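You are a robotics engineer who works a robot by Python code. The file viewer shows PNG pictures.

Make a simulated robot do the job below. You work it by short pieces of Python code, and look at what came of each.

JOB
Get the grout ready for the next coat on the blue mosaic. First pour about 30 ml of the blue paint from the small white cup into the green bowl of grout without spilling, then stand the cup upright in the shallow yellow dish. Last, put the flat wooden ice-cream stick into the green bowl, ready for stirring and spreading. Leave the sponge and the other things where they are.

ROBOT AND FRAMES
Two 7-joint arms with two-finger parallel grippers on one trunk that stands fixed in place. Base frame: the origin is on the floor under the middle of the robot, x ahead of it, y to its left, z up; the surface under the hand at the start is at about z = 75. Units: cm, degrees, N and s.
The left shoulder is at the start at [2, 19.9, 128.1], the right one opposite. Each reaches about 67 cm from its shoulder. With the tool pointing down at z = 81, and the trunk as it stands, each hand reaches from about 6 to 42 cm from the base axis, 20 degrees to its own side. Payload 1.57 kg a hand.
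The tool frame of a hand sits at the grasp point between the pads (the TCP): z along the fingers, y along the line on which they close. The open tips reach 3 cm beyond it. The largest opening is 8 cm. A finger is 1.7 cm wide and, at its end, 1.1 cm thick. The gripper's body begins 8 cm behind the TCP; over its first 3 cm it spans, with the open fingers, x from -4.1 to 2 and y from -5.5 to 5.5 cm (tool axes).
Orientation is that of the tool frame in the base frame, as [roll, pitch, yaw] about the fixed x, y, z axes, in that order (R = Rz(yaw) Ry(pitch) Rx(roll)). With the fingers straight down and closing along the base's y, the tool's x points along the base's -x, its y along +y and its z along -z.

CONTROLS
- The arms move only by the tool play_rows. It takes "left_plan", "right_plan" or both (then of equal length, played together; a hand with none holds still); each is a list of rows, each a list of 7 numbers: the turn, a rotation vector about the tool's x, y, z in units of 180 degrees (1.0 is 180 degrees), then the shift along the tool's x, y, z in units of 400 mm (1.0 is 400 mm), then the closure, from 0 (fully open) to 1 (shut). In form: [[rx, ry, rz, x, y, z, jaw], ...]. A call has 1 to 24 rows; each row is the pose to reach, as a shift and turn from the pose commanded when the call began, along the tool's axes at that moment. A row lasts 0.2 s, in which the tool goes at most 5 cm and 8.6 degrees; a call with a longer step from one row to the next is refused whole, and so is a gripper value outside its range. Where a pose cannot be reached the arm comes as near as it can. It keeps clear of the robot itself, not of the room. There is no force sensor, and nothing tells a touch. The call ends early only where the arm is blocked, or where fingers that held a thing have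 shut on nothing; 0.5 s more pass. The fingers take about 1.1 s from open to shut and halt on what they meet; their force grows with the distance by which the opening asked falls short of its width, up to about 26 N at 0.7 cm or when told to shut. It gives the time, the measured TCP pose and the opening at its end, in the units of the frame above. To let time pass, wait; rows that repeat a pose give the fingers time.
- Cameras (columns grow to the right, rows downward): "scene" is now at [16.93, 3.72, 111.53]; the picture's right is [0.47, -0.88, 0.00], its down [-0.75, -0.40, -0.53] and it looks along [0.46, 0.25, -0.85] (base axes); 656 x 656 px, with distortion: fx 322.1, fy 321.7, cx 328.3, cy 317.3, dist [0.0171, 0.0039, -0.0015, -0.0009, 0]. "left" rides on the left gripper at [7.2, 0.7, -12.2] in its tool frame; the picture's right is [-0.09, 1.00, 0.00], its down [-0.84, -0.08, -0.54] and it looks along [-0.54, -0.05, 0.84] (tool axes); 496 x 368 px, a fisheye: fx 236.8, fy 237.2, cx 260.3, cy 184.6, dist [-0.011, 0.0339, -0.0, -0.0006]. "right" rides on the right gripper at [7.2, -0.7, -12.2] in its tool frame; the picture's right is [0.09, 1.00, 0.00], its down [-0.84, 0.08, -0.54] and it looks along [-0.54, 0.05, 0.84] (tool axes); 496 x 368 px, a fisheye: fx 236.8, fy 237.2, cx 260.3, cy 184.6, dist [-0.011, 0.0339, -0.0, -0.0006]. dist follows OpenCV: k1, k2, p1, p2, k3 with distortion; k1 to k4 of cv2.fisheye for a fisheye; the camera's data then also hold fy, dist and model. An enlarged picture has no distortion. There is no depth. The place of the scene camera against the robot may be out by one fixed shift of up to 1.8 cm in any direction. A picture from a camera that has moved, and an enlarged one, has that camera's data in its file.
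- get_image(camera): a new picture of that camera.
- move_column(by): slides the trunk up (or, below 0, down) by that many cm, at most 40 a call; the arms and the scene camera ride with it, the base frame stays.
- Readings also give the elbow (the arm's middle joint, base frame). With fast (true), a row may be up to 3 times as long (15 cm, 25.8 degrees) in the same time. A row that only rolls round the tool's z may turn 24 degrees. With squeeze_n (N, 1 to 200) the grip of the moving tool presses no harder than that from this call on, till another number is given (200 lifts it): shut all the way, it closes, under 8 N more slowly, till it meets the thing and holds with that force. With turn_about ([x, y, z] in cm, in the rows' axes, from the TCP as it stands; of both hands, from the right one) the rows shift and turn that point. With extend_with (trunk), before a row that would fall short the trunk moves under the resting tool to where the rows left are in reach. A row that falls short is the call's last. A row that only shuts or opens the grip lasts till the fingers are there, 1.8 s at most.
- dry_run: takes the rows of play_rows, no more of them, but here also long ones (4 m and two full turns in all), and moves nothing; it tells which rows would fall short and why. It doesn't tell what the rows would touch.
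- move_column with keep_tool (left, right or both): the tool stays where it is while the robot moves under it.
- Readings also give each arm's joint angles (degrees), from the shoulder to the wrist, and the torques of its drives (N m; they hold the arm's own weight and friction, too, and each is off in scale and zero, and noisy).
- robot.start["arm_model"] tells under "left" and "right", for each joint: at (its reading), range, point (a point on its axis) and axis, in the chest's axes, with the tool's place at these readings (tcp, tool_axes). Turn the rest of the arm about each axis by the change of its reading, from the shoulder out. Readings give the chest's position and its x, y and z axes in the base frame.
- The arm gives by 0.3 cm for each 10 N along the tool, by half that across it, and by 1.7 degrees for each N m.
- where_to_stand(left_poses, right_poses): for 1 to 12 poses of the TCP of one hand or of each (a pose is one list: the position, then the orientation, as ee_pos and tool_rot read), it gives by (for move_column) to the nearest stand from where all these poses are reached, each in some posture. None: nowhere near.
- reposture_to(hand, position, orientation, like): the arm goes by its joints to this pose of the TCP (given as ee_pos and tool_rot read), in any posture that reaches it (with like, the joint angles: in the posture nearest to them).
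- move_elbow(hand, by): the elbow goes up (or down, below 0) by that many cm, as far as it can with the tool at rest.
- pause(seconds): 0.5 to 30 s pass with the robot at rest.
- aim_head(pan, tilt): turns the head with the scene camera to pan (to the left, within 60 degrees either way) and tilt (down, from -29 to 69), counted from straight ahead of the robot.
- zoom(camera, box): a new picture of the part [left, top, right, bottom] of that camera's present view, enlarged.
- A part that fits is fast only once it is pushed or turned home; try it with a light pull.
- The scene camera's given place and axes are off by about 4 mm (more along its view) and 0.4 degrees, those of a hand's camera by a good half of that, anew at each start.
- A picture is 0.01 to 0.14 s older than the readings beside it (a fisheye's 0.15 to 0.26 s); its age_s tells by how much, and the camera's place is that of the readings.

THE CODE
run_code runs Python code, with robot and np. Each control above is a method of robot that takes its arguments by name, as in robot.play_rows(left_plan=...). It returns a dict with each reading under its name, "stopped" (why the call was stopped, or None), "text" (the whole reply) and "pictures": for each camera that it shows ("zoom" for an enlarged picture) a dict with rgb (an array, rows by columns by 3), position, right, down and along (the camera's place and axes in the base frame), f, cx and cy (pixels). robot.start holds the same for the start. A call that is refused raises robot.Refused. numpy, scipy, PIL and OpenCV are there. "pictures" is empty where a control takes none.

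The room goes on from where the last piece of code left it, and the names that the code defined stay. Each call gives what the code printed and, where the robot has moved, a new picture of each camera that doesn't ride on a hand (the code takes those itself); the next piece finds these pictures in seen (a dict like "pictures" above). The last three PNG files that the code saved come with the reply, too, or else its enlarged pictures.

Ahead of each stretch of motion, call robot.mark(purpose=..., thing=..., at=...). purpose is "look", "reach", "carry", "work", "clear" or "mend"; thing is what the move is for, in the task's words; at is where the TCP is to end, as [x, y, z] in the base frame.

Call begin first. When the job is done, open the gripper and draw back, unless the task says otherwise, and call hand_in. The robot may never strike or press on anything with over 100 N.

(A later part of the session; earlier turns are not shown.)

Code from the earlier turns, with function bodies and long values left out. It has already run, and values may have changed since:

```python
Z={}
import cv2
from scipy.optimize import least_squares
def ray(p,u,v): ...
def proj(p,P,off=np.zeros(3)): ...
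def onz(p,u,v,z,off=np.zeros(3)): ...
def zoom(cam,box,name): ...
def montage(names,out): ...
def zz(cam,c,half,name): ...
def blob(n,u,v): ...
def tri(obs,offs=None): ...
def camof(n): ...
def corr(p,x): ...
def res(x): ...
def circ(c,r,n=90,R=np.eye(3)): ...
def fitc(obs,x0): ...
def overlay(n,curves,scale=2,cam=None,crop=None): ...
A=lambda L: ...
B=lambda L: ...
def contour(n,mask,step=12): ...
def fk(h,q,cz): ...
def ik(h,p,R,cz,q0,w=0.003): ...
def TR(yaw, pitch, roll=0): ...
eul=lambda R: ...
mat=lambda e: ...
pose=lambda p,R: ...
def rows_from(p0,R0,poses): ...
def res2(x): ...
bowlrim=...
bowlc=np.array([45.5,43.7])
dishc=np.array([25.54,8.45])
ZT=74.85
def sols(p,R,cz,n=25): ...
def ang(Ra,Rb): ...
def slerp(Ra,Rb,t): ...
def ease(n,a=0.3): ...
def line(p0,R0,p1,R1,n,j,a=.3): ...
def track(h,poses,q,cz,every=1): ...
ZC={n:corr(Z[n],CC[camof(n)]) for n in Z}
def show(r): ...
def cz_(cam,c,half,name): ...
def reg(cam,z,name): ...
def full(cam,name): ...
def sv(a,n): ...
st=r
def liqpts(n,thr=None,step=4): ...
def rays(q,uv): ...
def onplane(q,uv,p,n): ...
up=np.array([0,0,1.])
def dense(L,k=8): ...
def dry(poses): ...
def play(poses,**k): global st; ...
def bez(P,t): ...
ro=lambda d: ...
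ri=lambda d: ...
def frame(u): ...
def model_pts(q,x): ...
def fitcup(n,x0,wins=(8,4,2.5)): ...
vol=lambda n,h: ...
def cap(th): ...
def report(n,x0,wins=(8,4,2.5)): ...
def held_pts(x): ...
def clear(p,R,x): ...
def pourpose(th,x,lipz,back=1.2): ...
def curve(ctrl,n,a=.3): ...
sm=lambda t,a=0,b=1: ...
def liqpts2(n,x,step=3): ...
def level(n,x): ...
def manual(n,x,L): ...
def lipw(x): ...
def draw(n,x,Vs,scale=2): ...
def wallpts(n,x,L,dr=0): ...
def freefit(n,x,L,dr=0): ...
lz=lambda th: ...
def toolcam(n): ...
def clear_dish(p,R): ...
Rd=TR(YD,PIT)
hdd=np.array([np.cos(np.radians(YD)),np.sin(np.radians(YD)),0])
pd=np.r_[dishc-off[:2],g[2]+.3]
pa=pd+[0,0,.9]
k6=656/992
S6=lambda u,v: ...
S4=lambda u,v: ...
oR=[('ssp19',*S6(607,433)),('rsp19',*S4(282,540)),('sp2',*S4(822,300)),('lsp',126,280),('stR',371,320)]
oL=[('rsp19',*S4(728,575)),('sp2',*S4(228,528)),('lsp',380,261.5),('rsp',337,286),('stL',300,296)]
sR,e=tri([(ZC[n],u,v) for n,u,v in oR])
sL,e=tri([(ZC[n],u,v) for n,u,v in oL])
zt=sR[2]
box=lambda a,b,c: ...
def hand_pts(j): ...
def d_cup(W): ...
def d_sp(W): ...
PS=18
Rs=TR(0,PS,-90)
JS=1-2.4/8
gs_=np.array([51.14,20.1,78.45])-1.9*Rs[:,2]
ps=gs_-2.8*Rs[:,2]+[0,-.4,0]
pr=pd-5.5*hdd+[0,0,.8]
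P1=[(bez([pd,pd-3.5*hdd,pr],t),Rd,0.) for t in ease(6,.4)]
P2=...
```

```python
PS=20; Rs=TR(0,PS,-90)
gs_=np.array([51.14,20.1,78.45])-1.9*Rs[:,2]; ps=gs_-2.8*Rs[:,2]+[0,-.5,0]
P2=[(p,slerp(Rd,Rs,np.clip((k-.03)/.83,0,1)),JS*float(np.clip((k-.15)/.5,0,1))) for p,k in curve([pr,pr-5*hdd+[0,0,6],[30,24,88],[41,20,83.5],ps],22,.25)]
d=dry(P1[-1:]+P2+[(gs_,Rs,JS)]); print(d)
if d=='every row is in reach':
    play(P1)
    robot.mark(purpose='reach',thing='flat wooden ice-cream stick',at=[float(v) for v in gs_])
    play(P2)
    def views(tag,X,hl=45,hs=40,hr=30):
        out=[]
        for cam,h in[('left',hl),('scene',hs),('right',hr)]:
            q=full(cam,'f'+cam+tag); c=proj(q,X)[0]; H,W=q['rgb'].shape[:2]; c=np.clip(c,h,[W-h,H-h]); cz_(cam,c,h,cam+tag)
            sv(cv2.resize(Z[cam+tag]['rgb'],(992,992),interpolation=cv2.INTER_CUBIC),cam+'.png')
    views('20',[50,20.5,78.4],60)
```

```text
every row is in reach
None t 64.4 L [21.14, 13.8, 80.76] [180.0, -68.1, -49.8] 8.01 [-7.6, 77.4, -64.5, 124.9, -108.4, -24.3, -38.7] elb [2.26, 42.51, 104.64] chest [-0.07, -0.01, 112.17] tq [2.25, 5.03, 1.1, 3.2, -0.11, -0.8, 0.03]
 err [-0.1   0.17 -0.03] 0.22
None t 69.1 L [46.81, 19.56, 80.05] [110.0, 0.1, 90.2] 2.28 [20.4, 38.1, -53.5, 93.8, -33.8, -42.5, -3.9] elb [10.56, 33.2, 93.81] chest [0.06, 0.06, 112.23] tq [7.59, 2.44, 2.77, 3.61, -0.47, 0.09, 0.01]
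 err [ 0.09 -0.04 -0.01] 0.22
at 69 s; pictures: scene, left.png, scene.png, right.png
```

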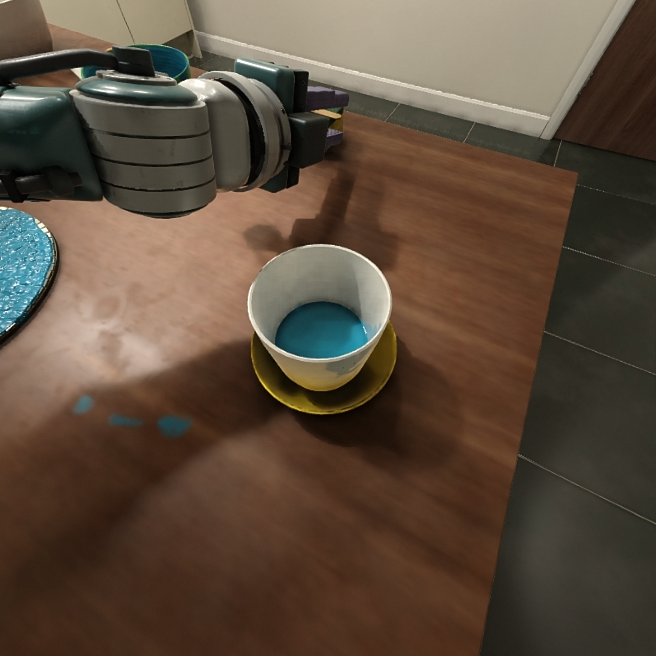

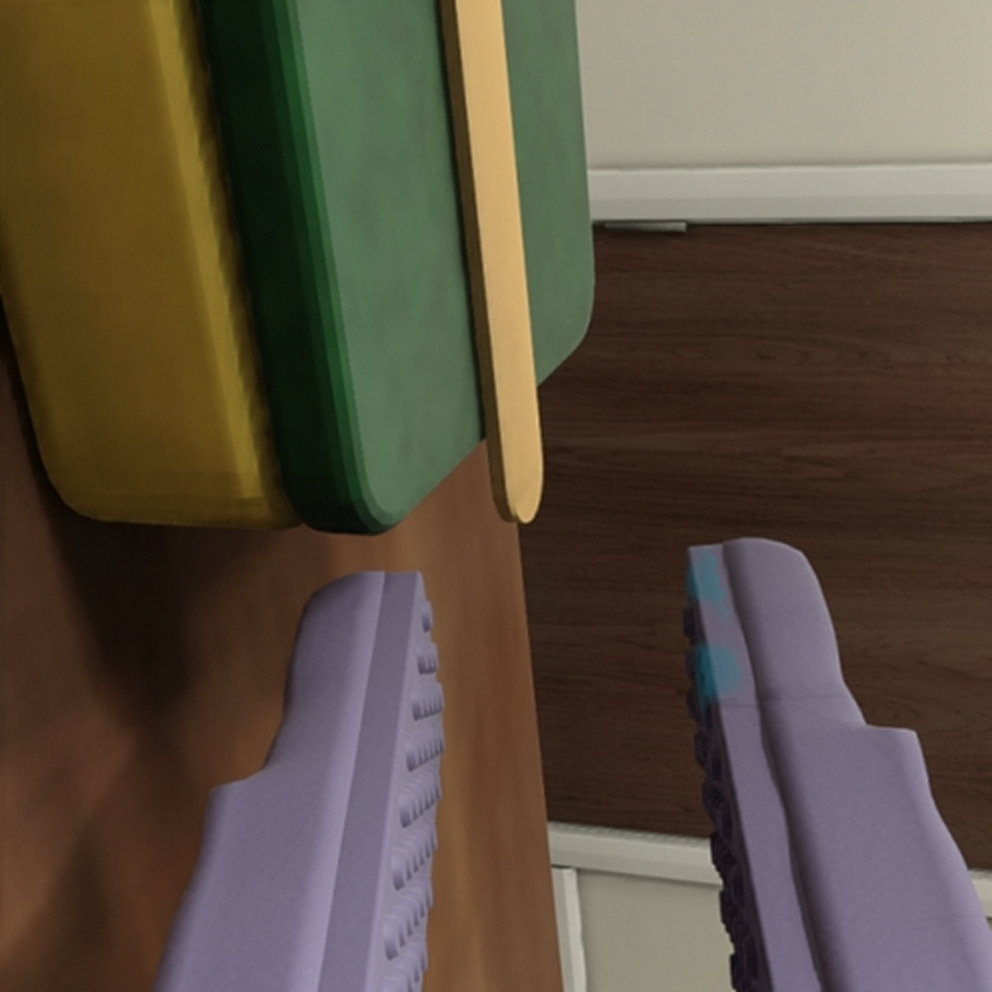

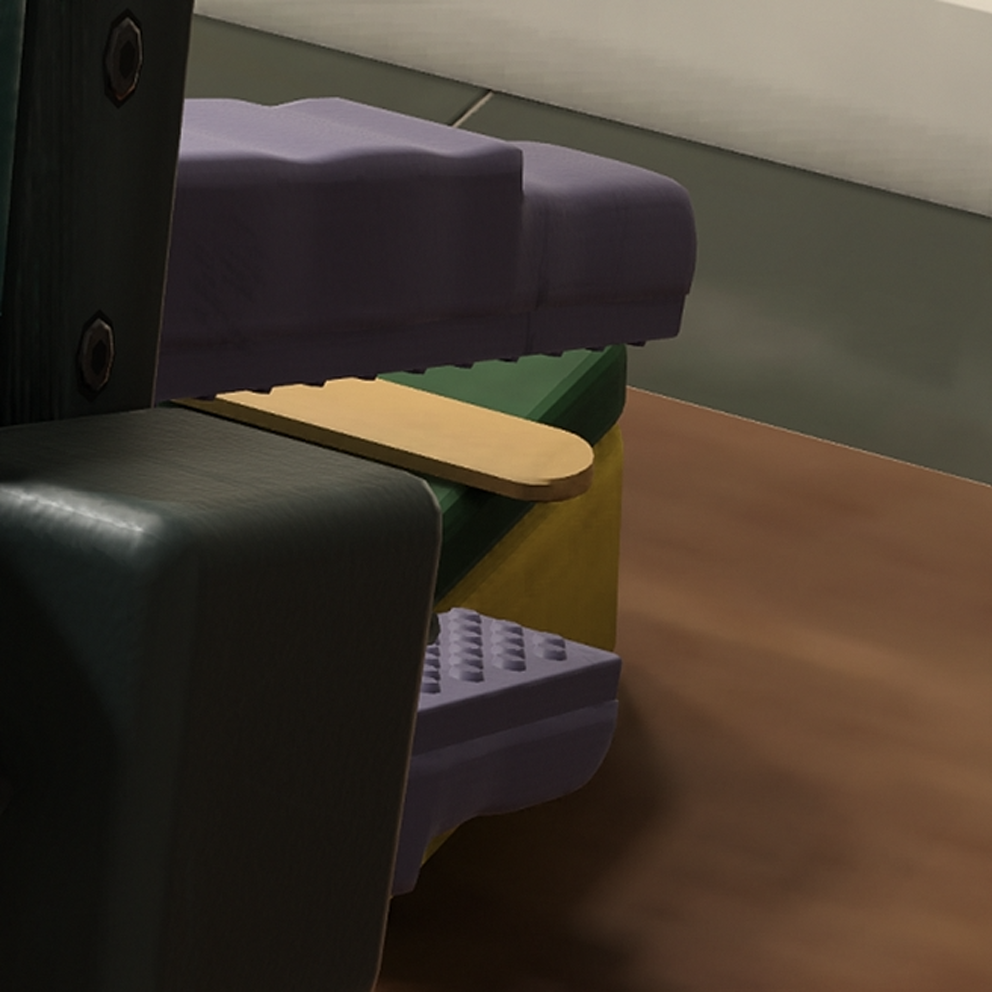

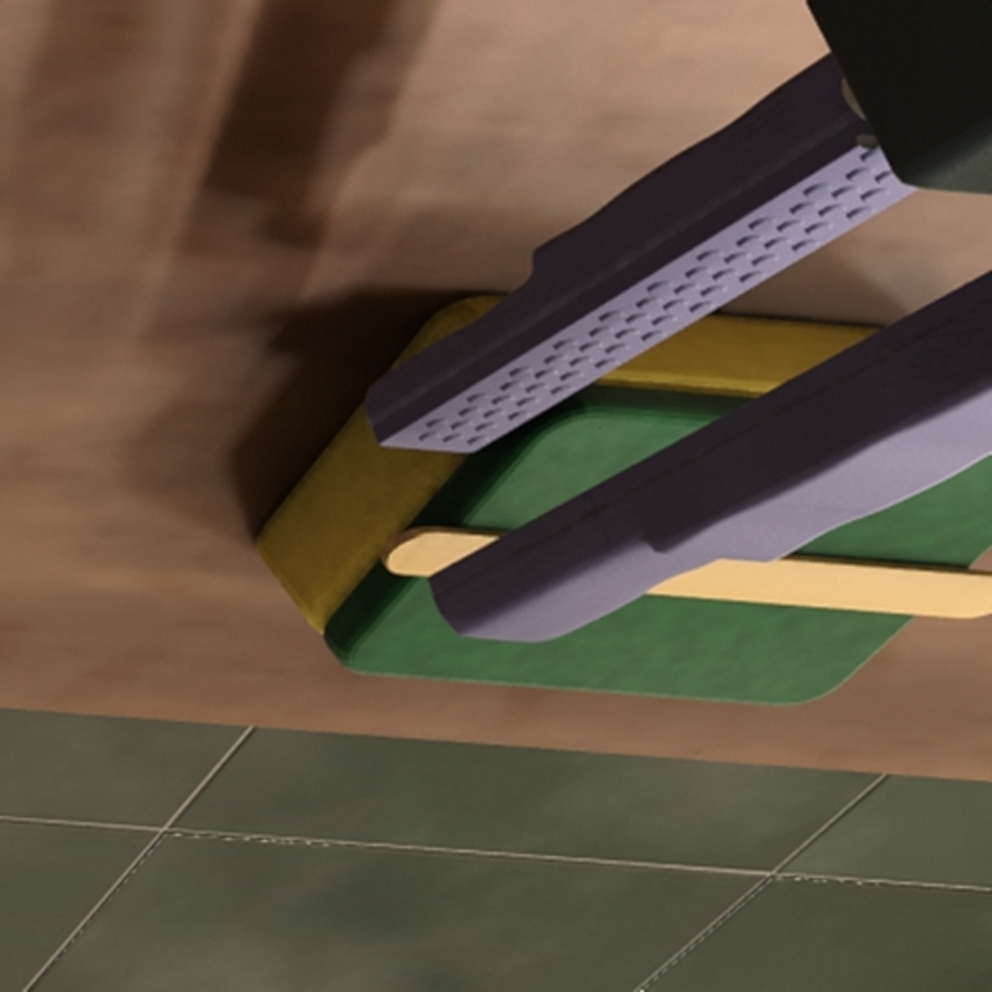

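```python
sc,rc,lc=ZC['scene20'],ZC['right20'],ZC['left20']
a,e=tri([(sc,*S6(620,657)),(rc,*S4(381,446))]); print('lower right corner',a,e,ps+Rs@[-.85,-1.14,2.9])
b,e=tri([(sc,*S6(467,607)),(rc,*S4(473,453))]); print('lower left corner',b,e,ps+Rs@[.85,-1.14,2.9])
print(tri([(sc,*S6(467,607)),(rc,*S4(473,453)),(lc,*S4(420,572))]))
print('upper right',tri([(sc,*S6(681,335)),(rc,*S4(429,577))]),ps+Rs@[-.85,1.14,2.9])
print('stick',tri([(sc,*S6(550,455)),(rc,*S4(418,553))]),tri([(sc,*S6(550,455)),(rc,*S4(418,553)),(lc,*S4(520,474))]))
```

```text
lower right corner [49.16 18.91 77.94] [0.1, 0.1] [49.06 18.75 77.99]
lower left corner [49.06 20.4  78.04] [0.1, 0.1] [49.06 20.45 77.99]
(array([49.13, 20.46, 77.96]), [0.1, 0.11, 0.03])
upper right (array([49.93, 18.84, 80.28]), [0.1, 0.1]) [49.84 18.75 80.14]
stick (array([51.11, 20.61, 78.35]), [0.06, 0.06]) (array([51.15, 20.65, 78.27]), [0.05, 0.1, 0.09])
at 69 s; pictures: none, as the robot has not moved
```

```python
gs_=np.array([51.12,20.08,78.42])-1.9*Rs[:,2]
play([(ps+(gs_-ps)*t,Rs,JS) for t in ease(5,.35)])
views('21',[50.6,20.5,78.4],50)
```

```text
None t 70.4 L [49.23, 20.03, 79.03] [110.0, 0.1, 90.2] 2.28 [24.1, 33.9, -53.1, 83.4, -35.0, -36.7, -2.6] elb [11.81, 31.35, 93.6] chest [0.06, 0.06, 112.23] tq [8.62, 2.05, 2.63, 3.74, -0.34, 0.0, -0.06]
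 err [-0.1  -0.05 -0.04] 0.22
at 70 s; pictures: scene, left.png, scene.png, right.png
```

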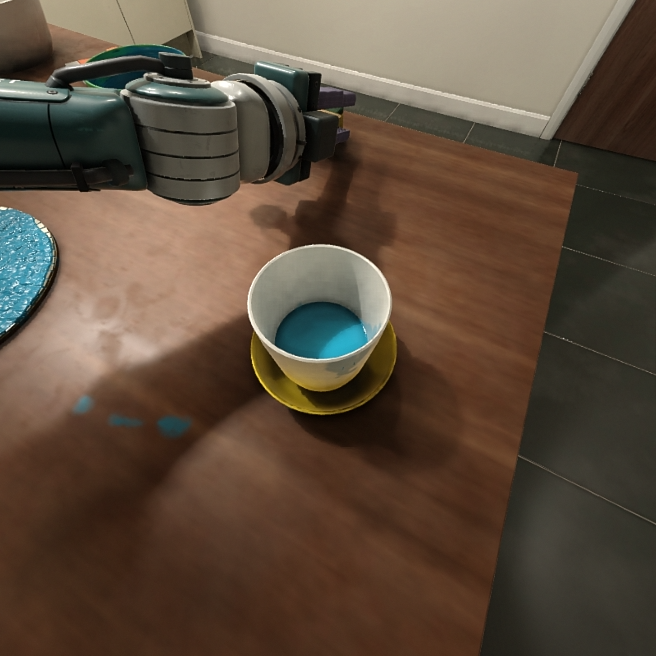

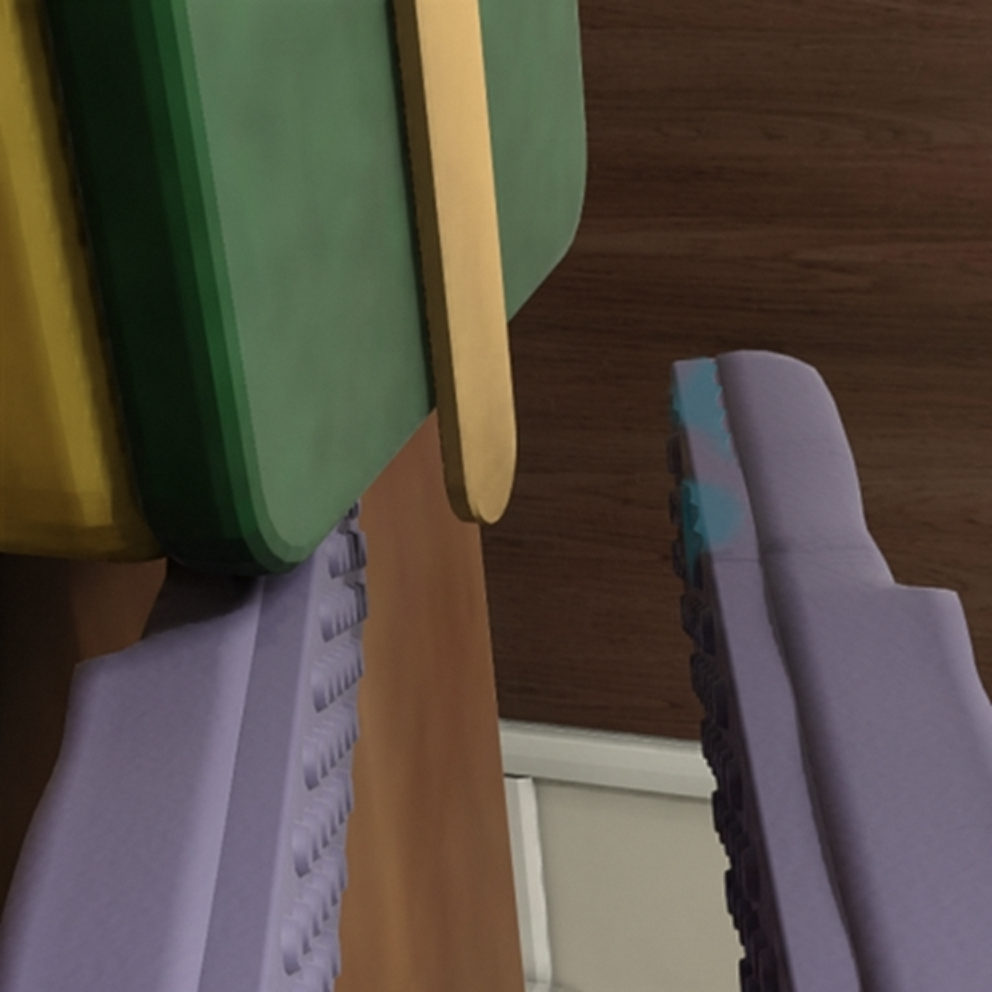

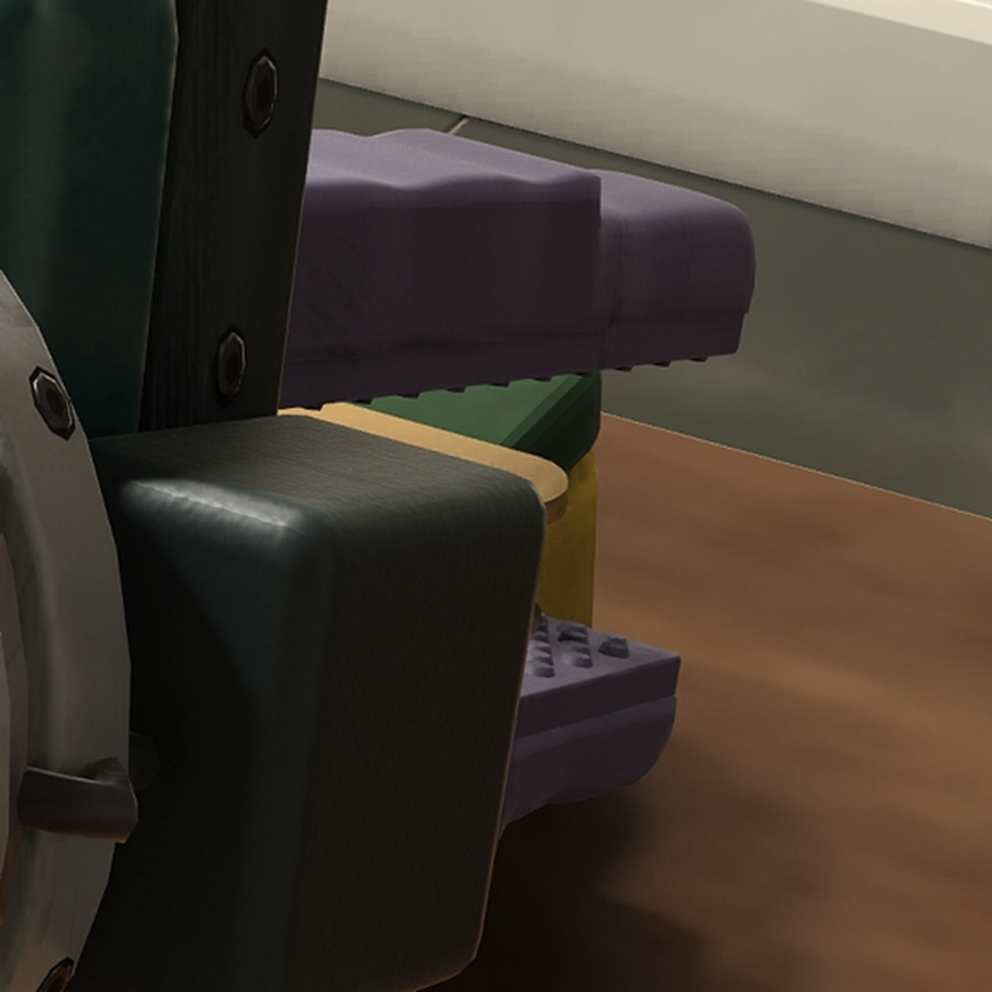

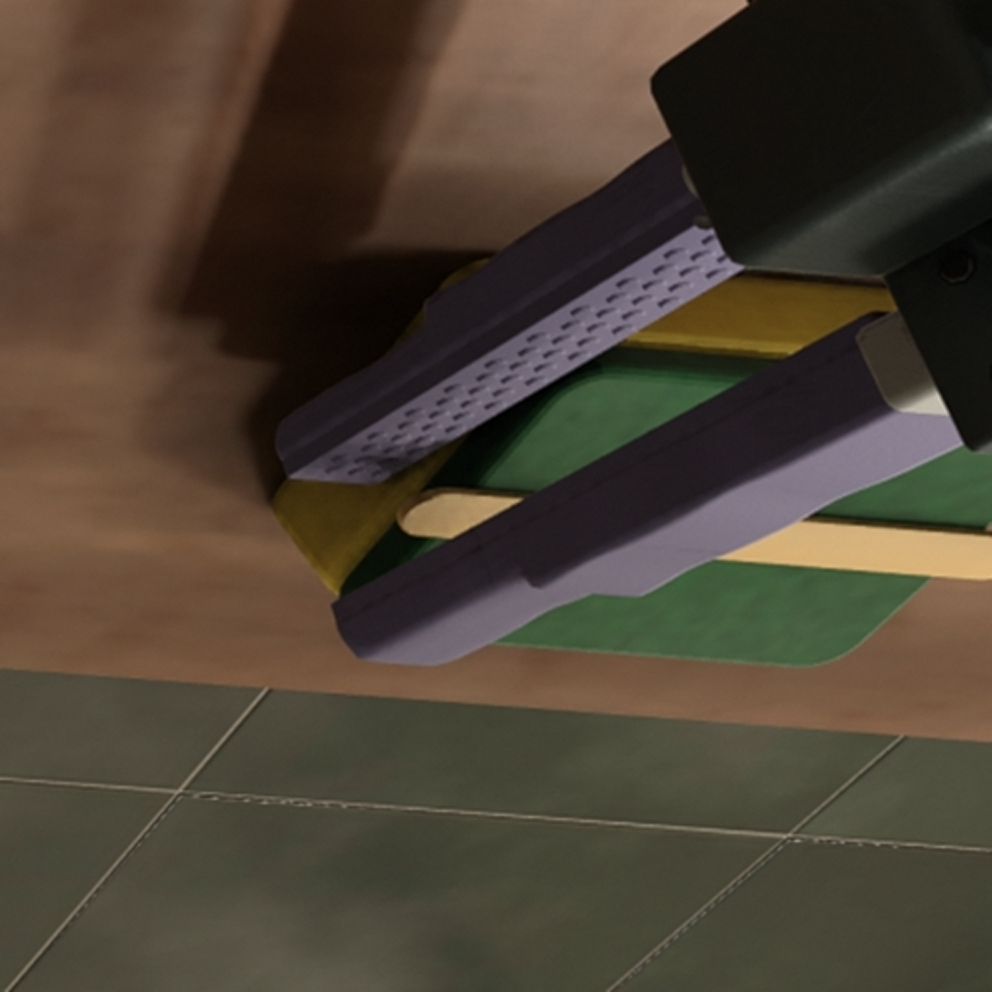

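```python
play([(gs_,Rs,1.)],squeeze_n=7)
views('22',[51,22.5,78.4],90,45,35)
sv(overlay('fleft22',[]),'left.png')
```

```text
None t 72.2 L [49.25, 20.01, 79.07] [110.0, 0.1, 90.2] 0.11 [24.2, 33.9, -53.2, 83.5, -34.9, -36.7, -2.6] elb [11.81, 31.35, 93.6] chest [0.06, 0.06, 112.23] tq [7.74, 2.48, 2.81, 3.38, -0.42, 0.01, 0.01]
 err [-0.08 -0.07  0.  ] 0.22
at 72 s; pictures: scene, scene.png, right.png, left.png
```

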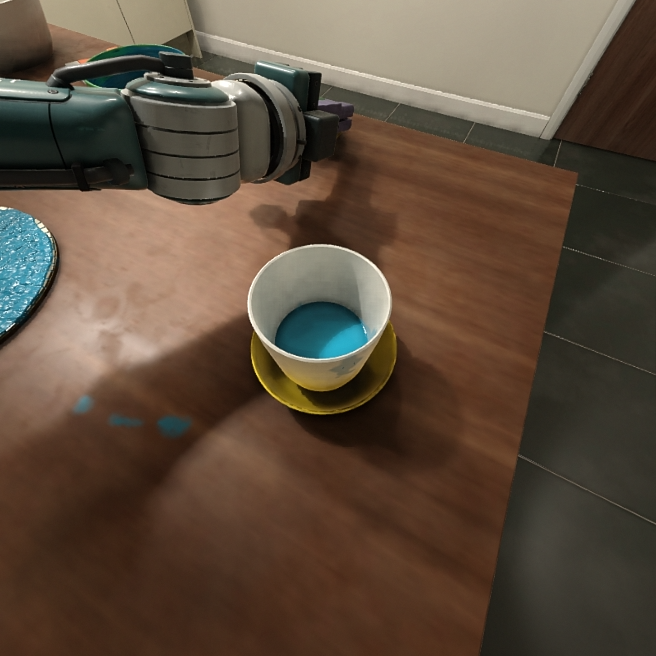

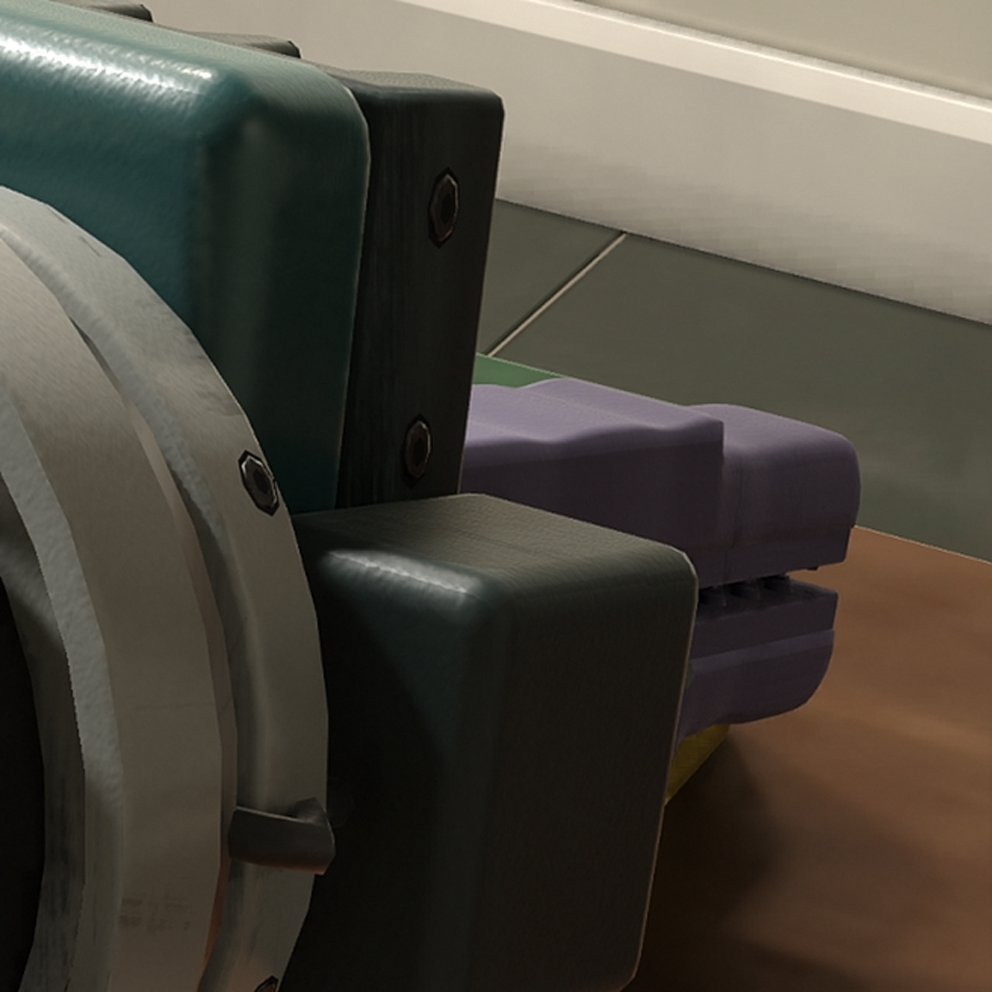

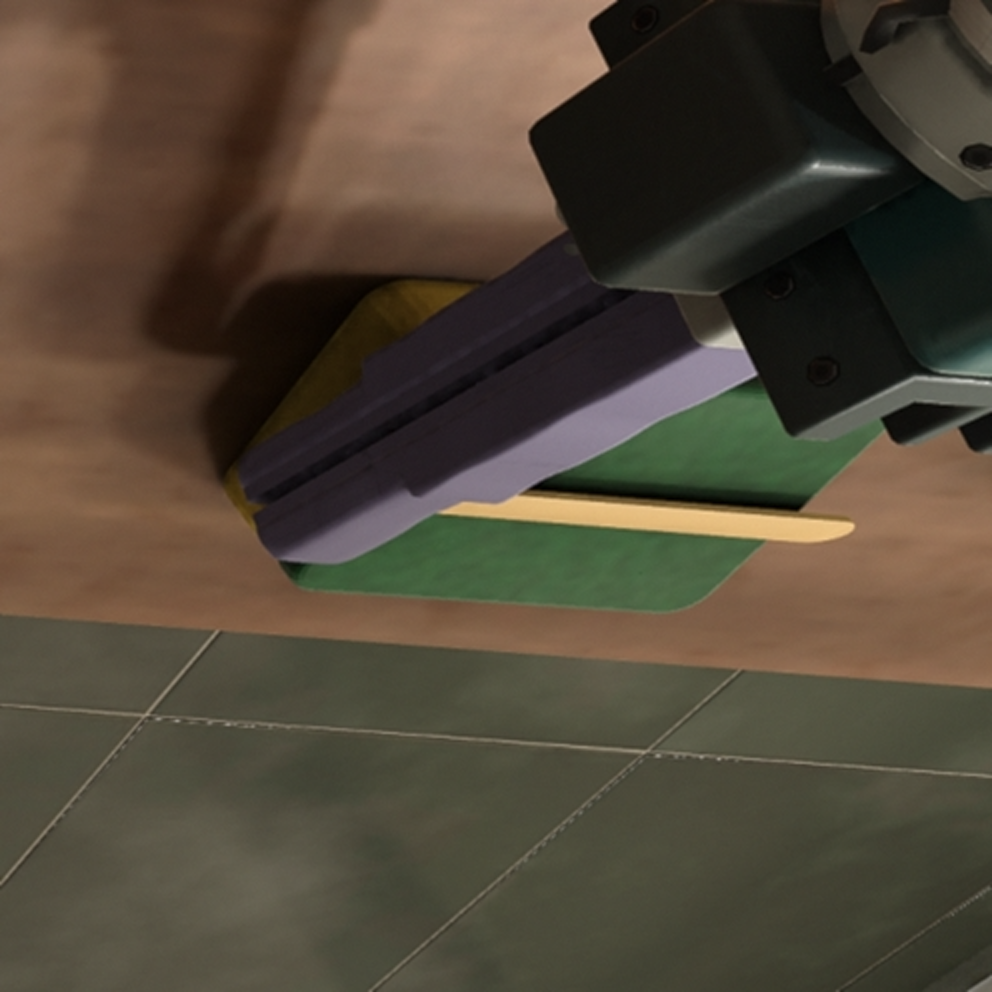

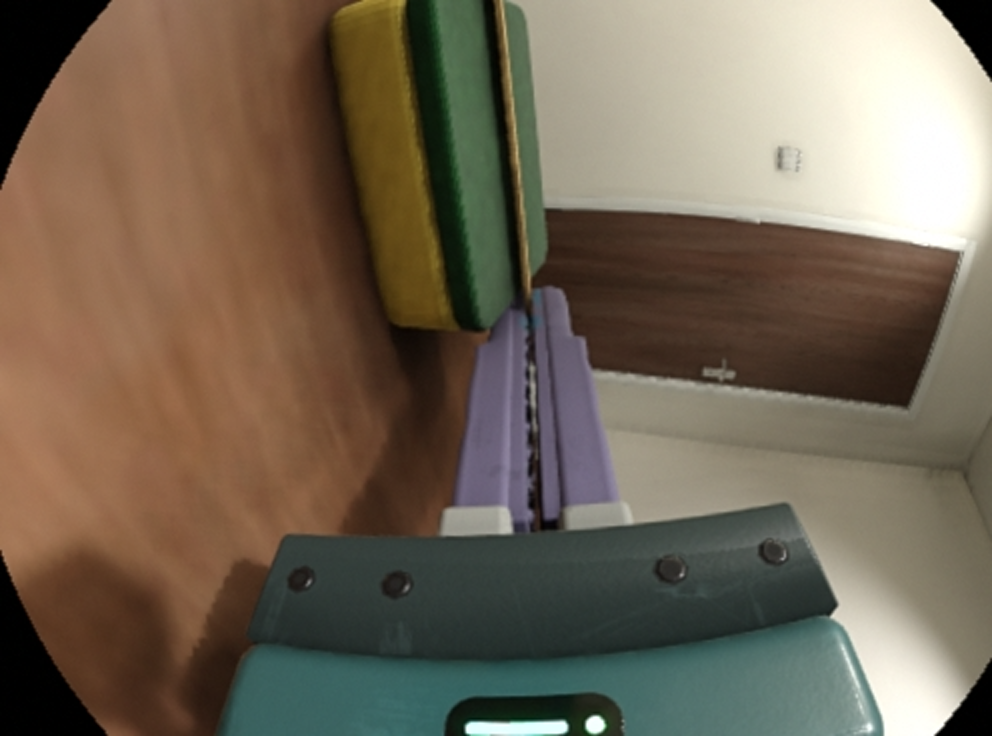

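```python
S15=lambda L:[((u+.5)/1.5-.5,(v+.5)/1.5-.5) for u,v in L]
rim5=S15([(221,515),(270,432),(390,362),(540,319),(690,308),(860,326),(945,375),(968,430),(880,537),(700,603),(500,626),(330,608)])
rimb=A([(47,530),(110,398),(250,272),(450,207),(580,237),(675,340),(698,490),(640,650),(500,805),(290,881)])
rimb6=A([(60,470),(170,335),(330,243),(520,208),(690,258),(775,360),(785,480),(700,680),(520,822),(330,874)])
print(fitc({'s5':rim5,'b12':rimb,'b6':rimb6,**bowlrim},[45.5,43.7,80.3,5.9]))
r=least_squares(lambda x:np.linalg.norm(onplane(ZC['s5'],rim5,x,up)-x,axis=1)-5.86,[45.5,43.7,80.3]); c5=r.x; print(c5)
ds=np.arange(.5,5.8,.5); print(ds)
sil=S15([(262,595),(310,655),(370,715),(440,770),(520,822),(600,864),(660,884),(720,889),(800,877),(880,830),(930,770),(965,690),(982,610)])
print(np.array([np.linalg.norm((onplane(ZC['s5'],dense(sil),c5-[0,0,d],up)-c5)[:,:2],axis=1).min() for d in ds]))
pool=A([(190,640),(210,555),(270,475),(350,425),(440,405),(530,430),(590,495),(607,560),(570,660),(480,755),(380,790),(280,775),(215,725)])
r=least_squares(lambda x:[np.linalg.norm(onz(ZC['b12'],u,v,x[0])[:2]-bowlc)-x[1] for u,v in pool],[77,4]); print('pool',r.x,np.std(r.fun))
q=toolcam('fleft22')
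X=onz(ZC['right22'],*S4(826,528),78.4); print(X,Rs.T@(X-gs_),onz(ZC['rsp19'],*S4(728,575),78.22))
```

```text
(array([45.4 , 43.58, 80.46,  5.82]), np.float64(0.08571826218632253))
[45.53 43.78 80.39]
[0.5 1.  1.5 2.  2.5 3.  3.5 4.  4.5 5.  5.5]
[5.82 5.71 5.58 5.39 5.16 4.88 4.55 4.19 3.79 3.32 2.63]
pool [76.39  4.02] 0.1313414917055541
[51.21 31.19 78.4 ] [11.11  0.01  1.99] [51.25 31.23 78.22]
at 72 s; pictures: none, as the robot has not moved
```

```python
bowlc=np.array([45.5,43.7]); bowlz=80.4
tipT=np.array([11.5,0,2.0]); SP=box(np.arange(.2,11.3,.2),[-.1,.1],[1.5,2,2.5])
SL=36; ph=np.degrees(np.arcsin(np.sin(np.radians(SL))/np.cos(np.radians(PS)))); Rp=TR(8,PS,-90-ph)
dv=Rp[:,0]; hh=np.r_[dv[:2],0]/np.linalg.norm(dv[:2])
over=np.r_[bowlc,80.5+.62]-5.65*hh; tipF=over+dv*(over[2]-75.85)/np.sin(np.radians(SL)); pp=tipF-Rp@tipT; print(tipF,pp)
tip0=gs_+Rs@tipT
P3=[]
for t,k in curve([tip0,tip0+[0,0,8],[48.5,36,85.5],tipF+[.4,-2,8],tipF],20,.3):
    R=slerp(Rs,Rp,sm(k,.15,1.0)); P3.append((t-R@tipT,R,1.))
for p,R,j in P3+[(pp,Rp,.75)]:
    W=hand_pts(j)@R.T+p; Sx=SP@R.T+p; f=lambda W:np.hypot(np.linalg.norm(W[:,:2]-bowlc,axis=1)-5.72,W[:,2]-80.35).min()-.16
    print(p,'hand-rim',f(W).round(2),'stick-rim',f(Sx).round(2),'sponge',d_sp(W).round(2),d_sp(Sx).round(2),'table',(W[:,2].min()-ZT).round(1),'cup',d_cup(W).round(1))
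track('left',P3,np.array(st['left_joint angles']),112.2,5); print(dry(P3))
```

```text
[44.86 45.17 75.85] [46.69 36.37 83.29]
[49.33 20.08 79.21] hand-rim 8.71 stick-rim 7.77 sponge 0.17 0.21 table 1.9 cup 3.5
[49.33 20.09 79.62] hand-rim 8.75 stick-rim 7.69 sponge 0.17 0.62 table 2.3 cup 3.7
[49.31 20.13 80.31] hand-rim 8.81 stick-rim 7.56 sponge 0.25 1.31 table 3.0 cup 4.1
[49.24 20.24 81.26] hand-rim 8.94 stick-rim 7.41 sponge 1.15 2.26 table 4.0 cup 4.7
[49.07 20.53 82.45] hand-rim 9.17 stick-rim 7.22 sponge 2.34 3.45 table 5.2 cup 5.6
[48.76 21.19 83.86] hand-rim 9.46 stick-rim 6.89 sponge 3.74 4.76 table 6.6 cup 6.8
[48.33 22.36 85.2 ] hand-rim 9.64 stick-rim 6.23 sponge 5.06 5.84 table 7.8 cup 8.3
[47.92 23.8  86.15] hand-rim 9.58 stick-rim 5.3 sponge 5.98 6.49 table 8.7 cup 9.8
[47.59 25.37 86.81] hand-rim 9.37 stick-rim 4.23 sponge 6.6 6.9 table 9.2 cup 11.1
[47.36 27.   87.26] hand-rim 9.07 stick-rim 3.29 sponge 7.01 7.22 table 9.6 cup 12.3
[47.19 28.67 87.51] hand-rim 8.73 stick-rim 2.74 sponge 7.21 7.53 table 9.8 cup 13.4
[47.07 30.36 87.53] hand-rim 8.36 stick-rim 2.54 sponge 7.21 7.83 table 9.8 cup 14.5
[46.97 31.99 87.29] hand-rim 7.53 stick-rim 2.33 sponge 7.17 8.08 table 9.1 cup 15.5
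[46.89 33.5  86.75] hand-rim 6.1 stick-rim 2.06 sponge 7.16 8.23 table 8.0 cup 16.3
[46.83 34.69 85.98] hand-rim 4.77 stick-rim 1.71 sponge 7.13 8.2 table 6.9 cup 16.8
[46.78 35.48 85.17] hand-rim 3.69 stick-rim 1.31 sponge 6.93 8.02 table 5.9 cup 17.1
[46.74 35.95 84.41] hand-rim 2.88 stick-rim 0.89 sponge 6.63 7.8 table 5.1 cup 17.1
[46.71 36.21 83.81] hand-rim 2.33 stick-rim 0.53 sponge 6.38 7.61 table 4.4 cup 17.1
[46.7  36.33 83.43] hand-rim 2.01 stick-rim 0.28 sponge 6.21 7.47 table 4.0 cup 17.0
[46.69 36.37 83.29] hand-rim 1.9 stick-rim 0.2 sponge 6.15 7.43 table 3.9 cup 17.0
[46.69 36.37 83.29] hand-rim 1.92 stick-rim 0.2 sponge 5.18 7.43 table 3.9 cup 17.0
0 [49.3 20.1 79.2] [ 24.  34. -53.  84. -34. -37.  -3.] 0.0 elb [12. 32. 94.] wr [30. 20. 86.] cam [38. 27. 84.]
5 [48.8 21.2 83.9] [ 26.  43. -54.  97. -23. -43.  -9.] 0.0 elb [12. 34. 96.] wr [29. 21. 91.] cam [37. 28. 88.]
10 [47.2 28.7 87.5] [ 19.  55. -42. 106. -15. -41.   7.] 0.0 elb [ 9. 39. 99.] wr [27. 27. 94.] cam [35. 35. 90.]
15 [46.8 35.5 85.2] [  9.  56. -29.  96. -16. -30.  25.] 0.0 elb [ 7. 39. 98.] wr [27. 33. 92.] cam [33. 40. 86.]
19 [46.7 36.4 83.3] [  8.  52. -27.  91. -20. -25.  27.] 0.0 elb [ 6. 38. 97.] wr [27. 34. 90.] cam [33. 40. 84.]
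every row is in reach
at 72 s; pictures: scene
```

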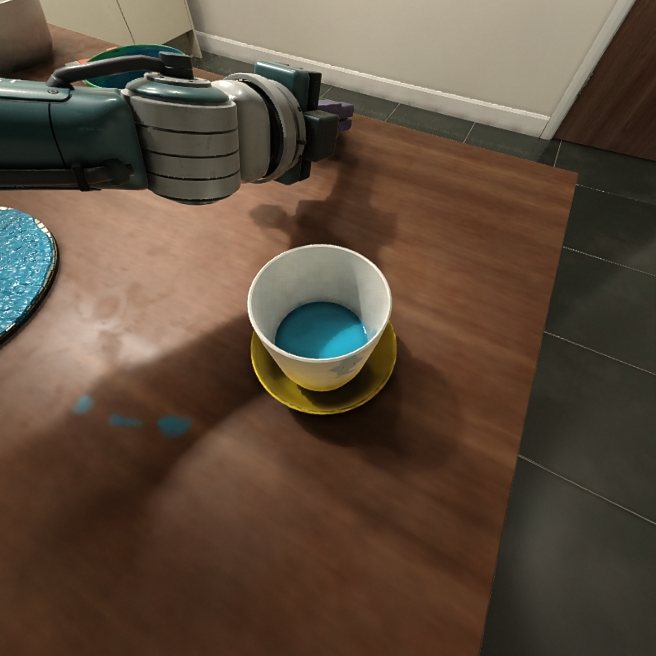

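```python
SL=34; ph=np.degrees(np.arcsin(np.sin(np.radians(SL))/np.cos(np.radians(PS)))); Rp=TR(8,PS,-90-ph)
dv=Rp[:,0]; hh=np.r_[dv[:2],0]/np.linalg.norm(dv[:2])
over=np.r_[bowlc,80.5+.58]-5.65*hh; tipF=over+dv*(over[2]-75.85)/np.sin(np.radians(SL)); pp=tipF-Rp@tipT; print(tipF,pp)
P3=[]
for t,k in curve([tip0,tip0+[0,0,8],[48.5,36,85],tipF+[.4,-2,7.5],tipF],20,.3):
    R=slerp(Rs,Rp,sm(k,.15,1.0)); P3.append((t-R@tipT,R,1.))
print([f(SP@R.T+p).round(1).item() for p,R,_ in P3],f(hand_pts(1)@Rp.T+pp))
d=dry(P3); print(d)
if d=='every row is in reach':
    robot.mark(purpose='carry',thing='flat wooden ice-cream stick into the green bowl',at=[float(v) for v in pp])
    play(P3)
    views('23',[46.5,40,79.5],90,60,35)
    sv(overlay('fleft23',[]),'left.png')
```

```text
[44.7  45.65 75.85] [46.45 36.56 82.96]
[7.8, 7.7, 7.6, 7.4, 7.2, 6.8, 6.0, 5.0, 3.9, 2.9, 2.5, 2.3, 2.2, 2.0, 1.7, 1.3, 0.9, 0.5, 0.3, 0.2] 1.4679090635646546
every row is in reach
None t 76.7 L [46.48, 36.62, 82.95] [114.4, 33.7, 112.3] 0.11 [7.6, 53.2, -28.2, 90.8, -21.7, -25.3, 27.6] elb [6.48, 38.16, 97.37] chest [0.06, 0.06, 112.21] tq [5.98, 7.54, 3.66, 3.07, -0.38, 0.03, 0.05]
 err [ 0.03  0.06 -0.01] 0.31
at 77 s; pictures: scene, scene.png, right.png, left.png
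```

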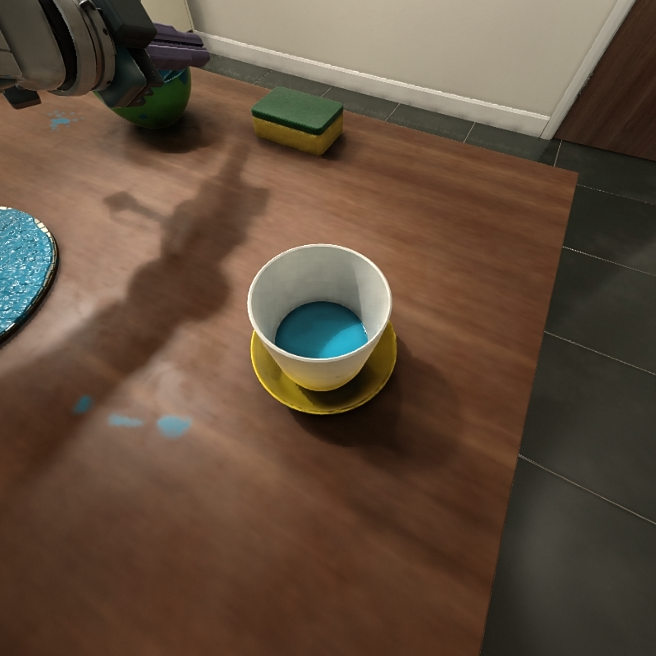

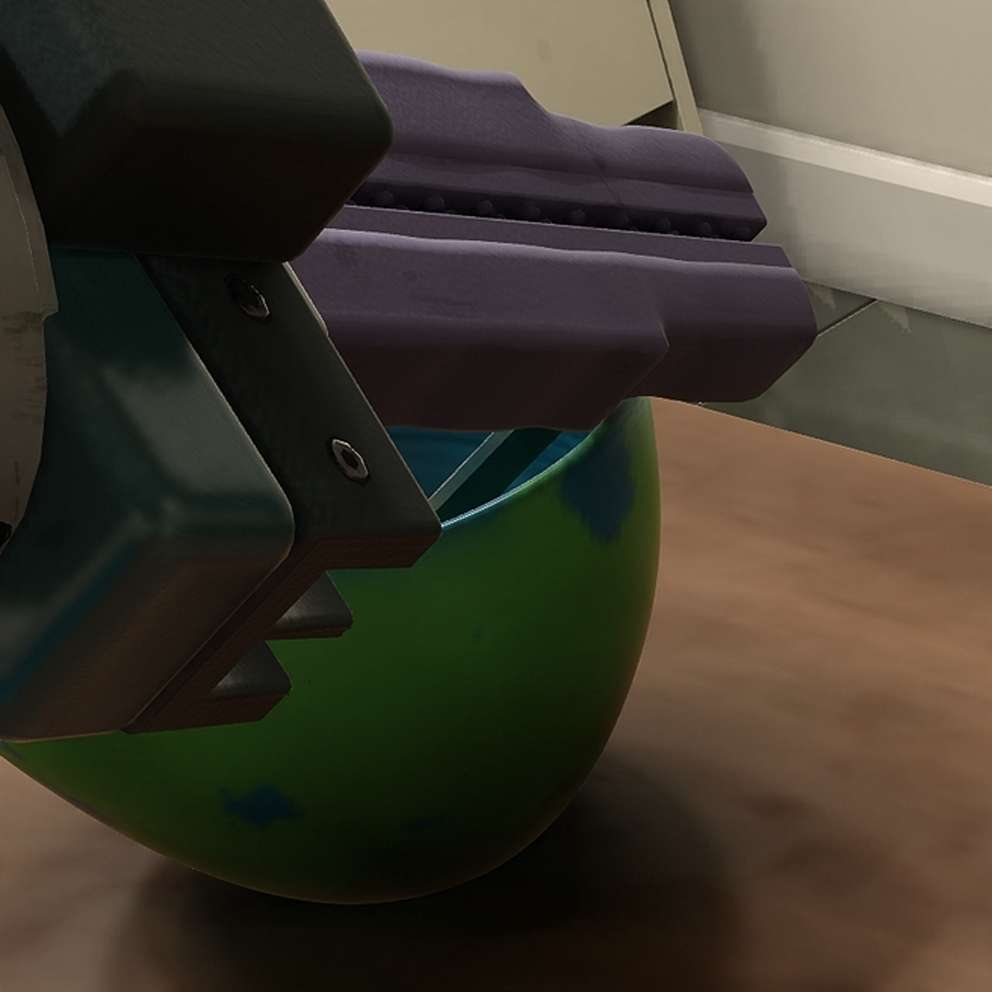

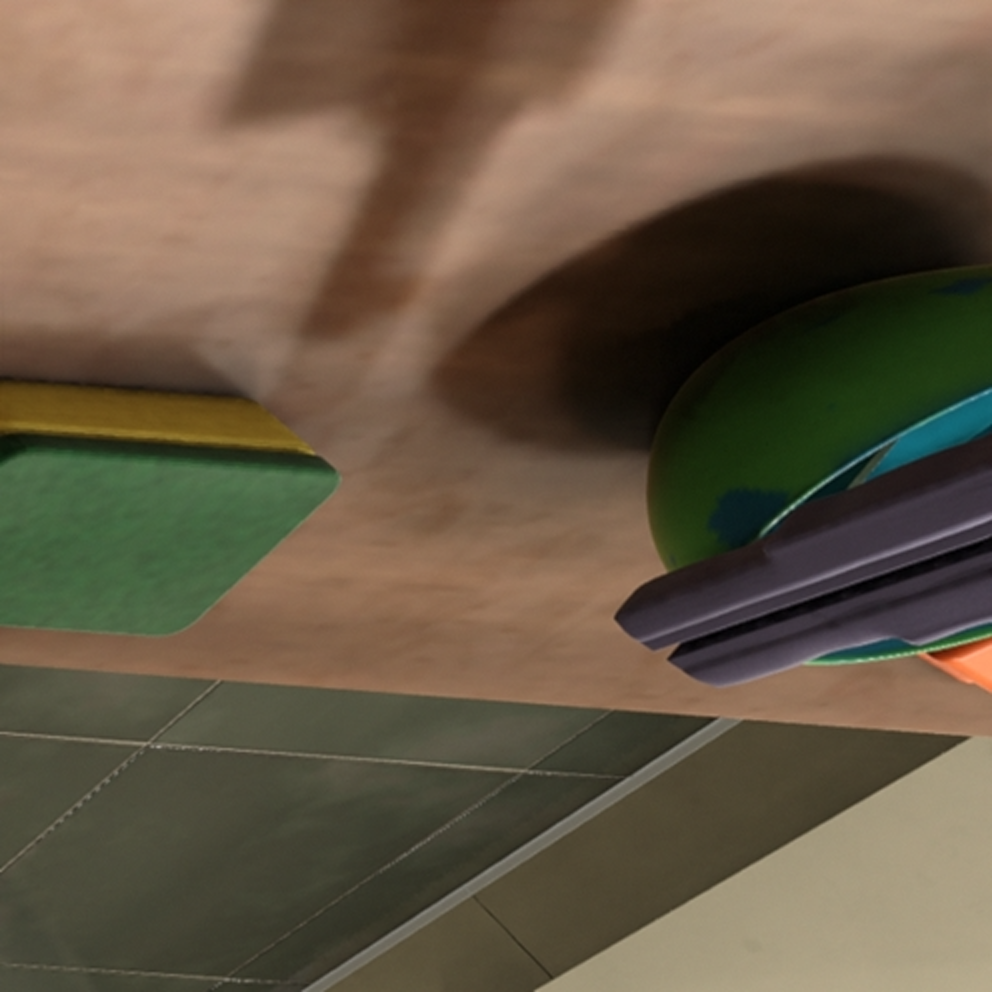

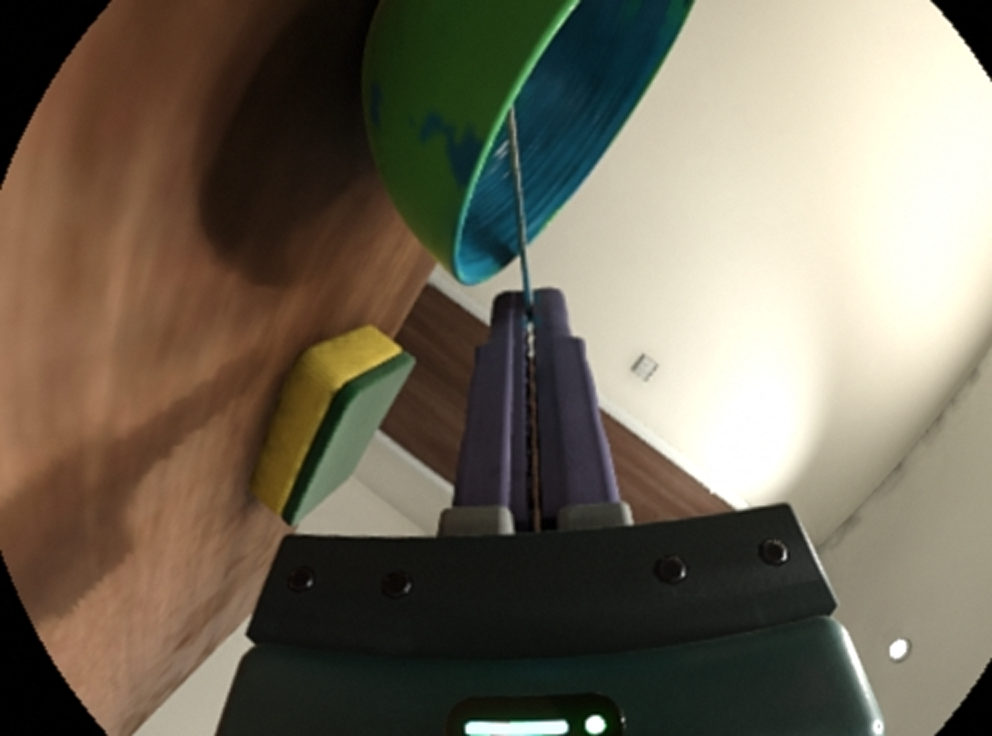

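```python
pe=np.array([42.,28.,91.])
robot.mark(purpose='clear',thing='flat wooden ice-cream stick',at=[float(v) for v in pe])
play([(pp,Rp,.7)])
views('24',[47,38,81],55,60,35)
```

```text
None t 77.7 L [46.46, 36.63, 82.94] [114.4, 34.0, 112.2] 2.45 [7.4, 53.1, -27.9, 90.8, -21.9, -25.0, 27.9] elb [6.3, 38.13, 97.01] chest [0.06, 0.06, 112.21] tq [6.59, 6.93, 3.47, 2.76, -0.32, 0.15, -0.01]
 err [ 0.01  0.07 -0.02] 0.04
at 78 s; pictures: scene, left.png, scene.png, right.png
```

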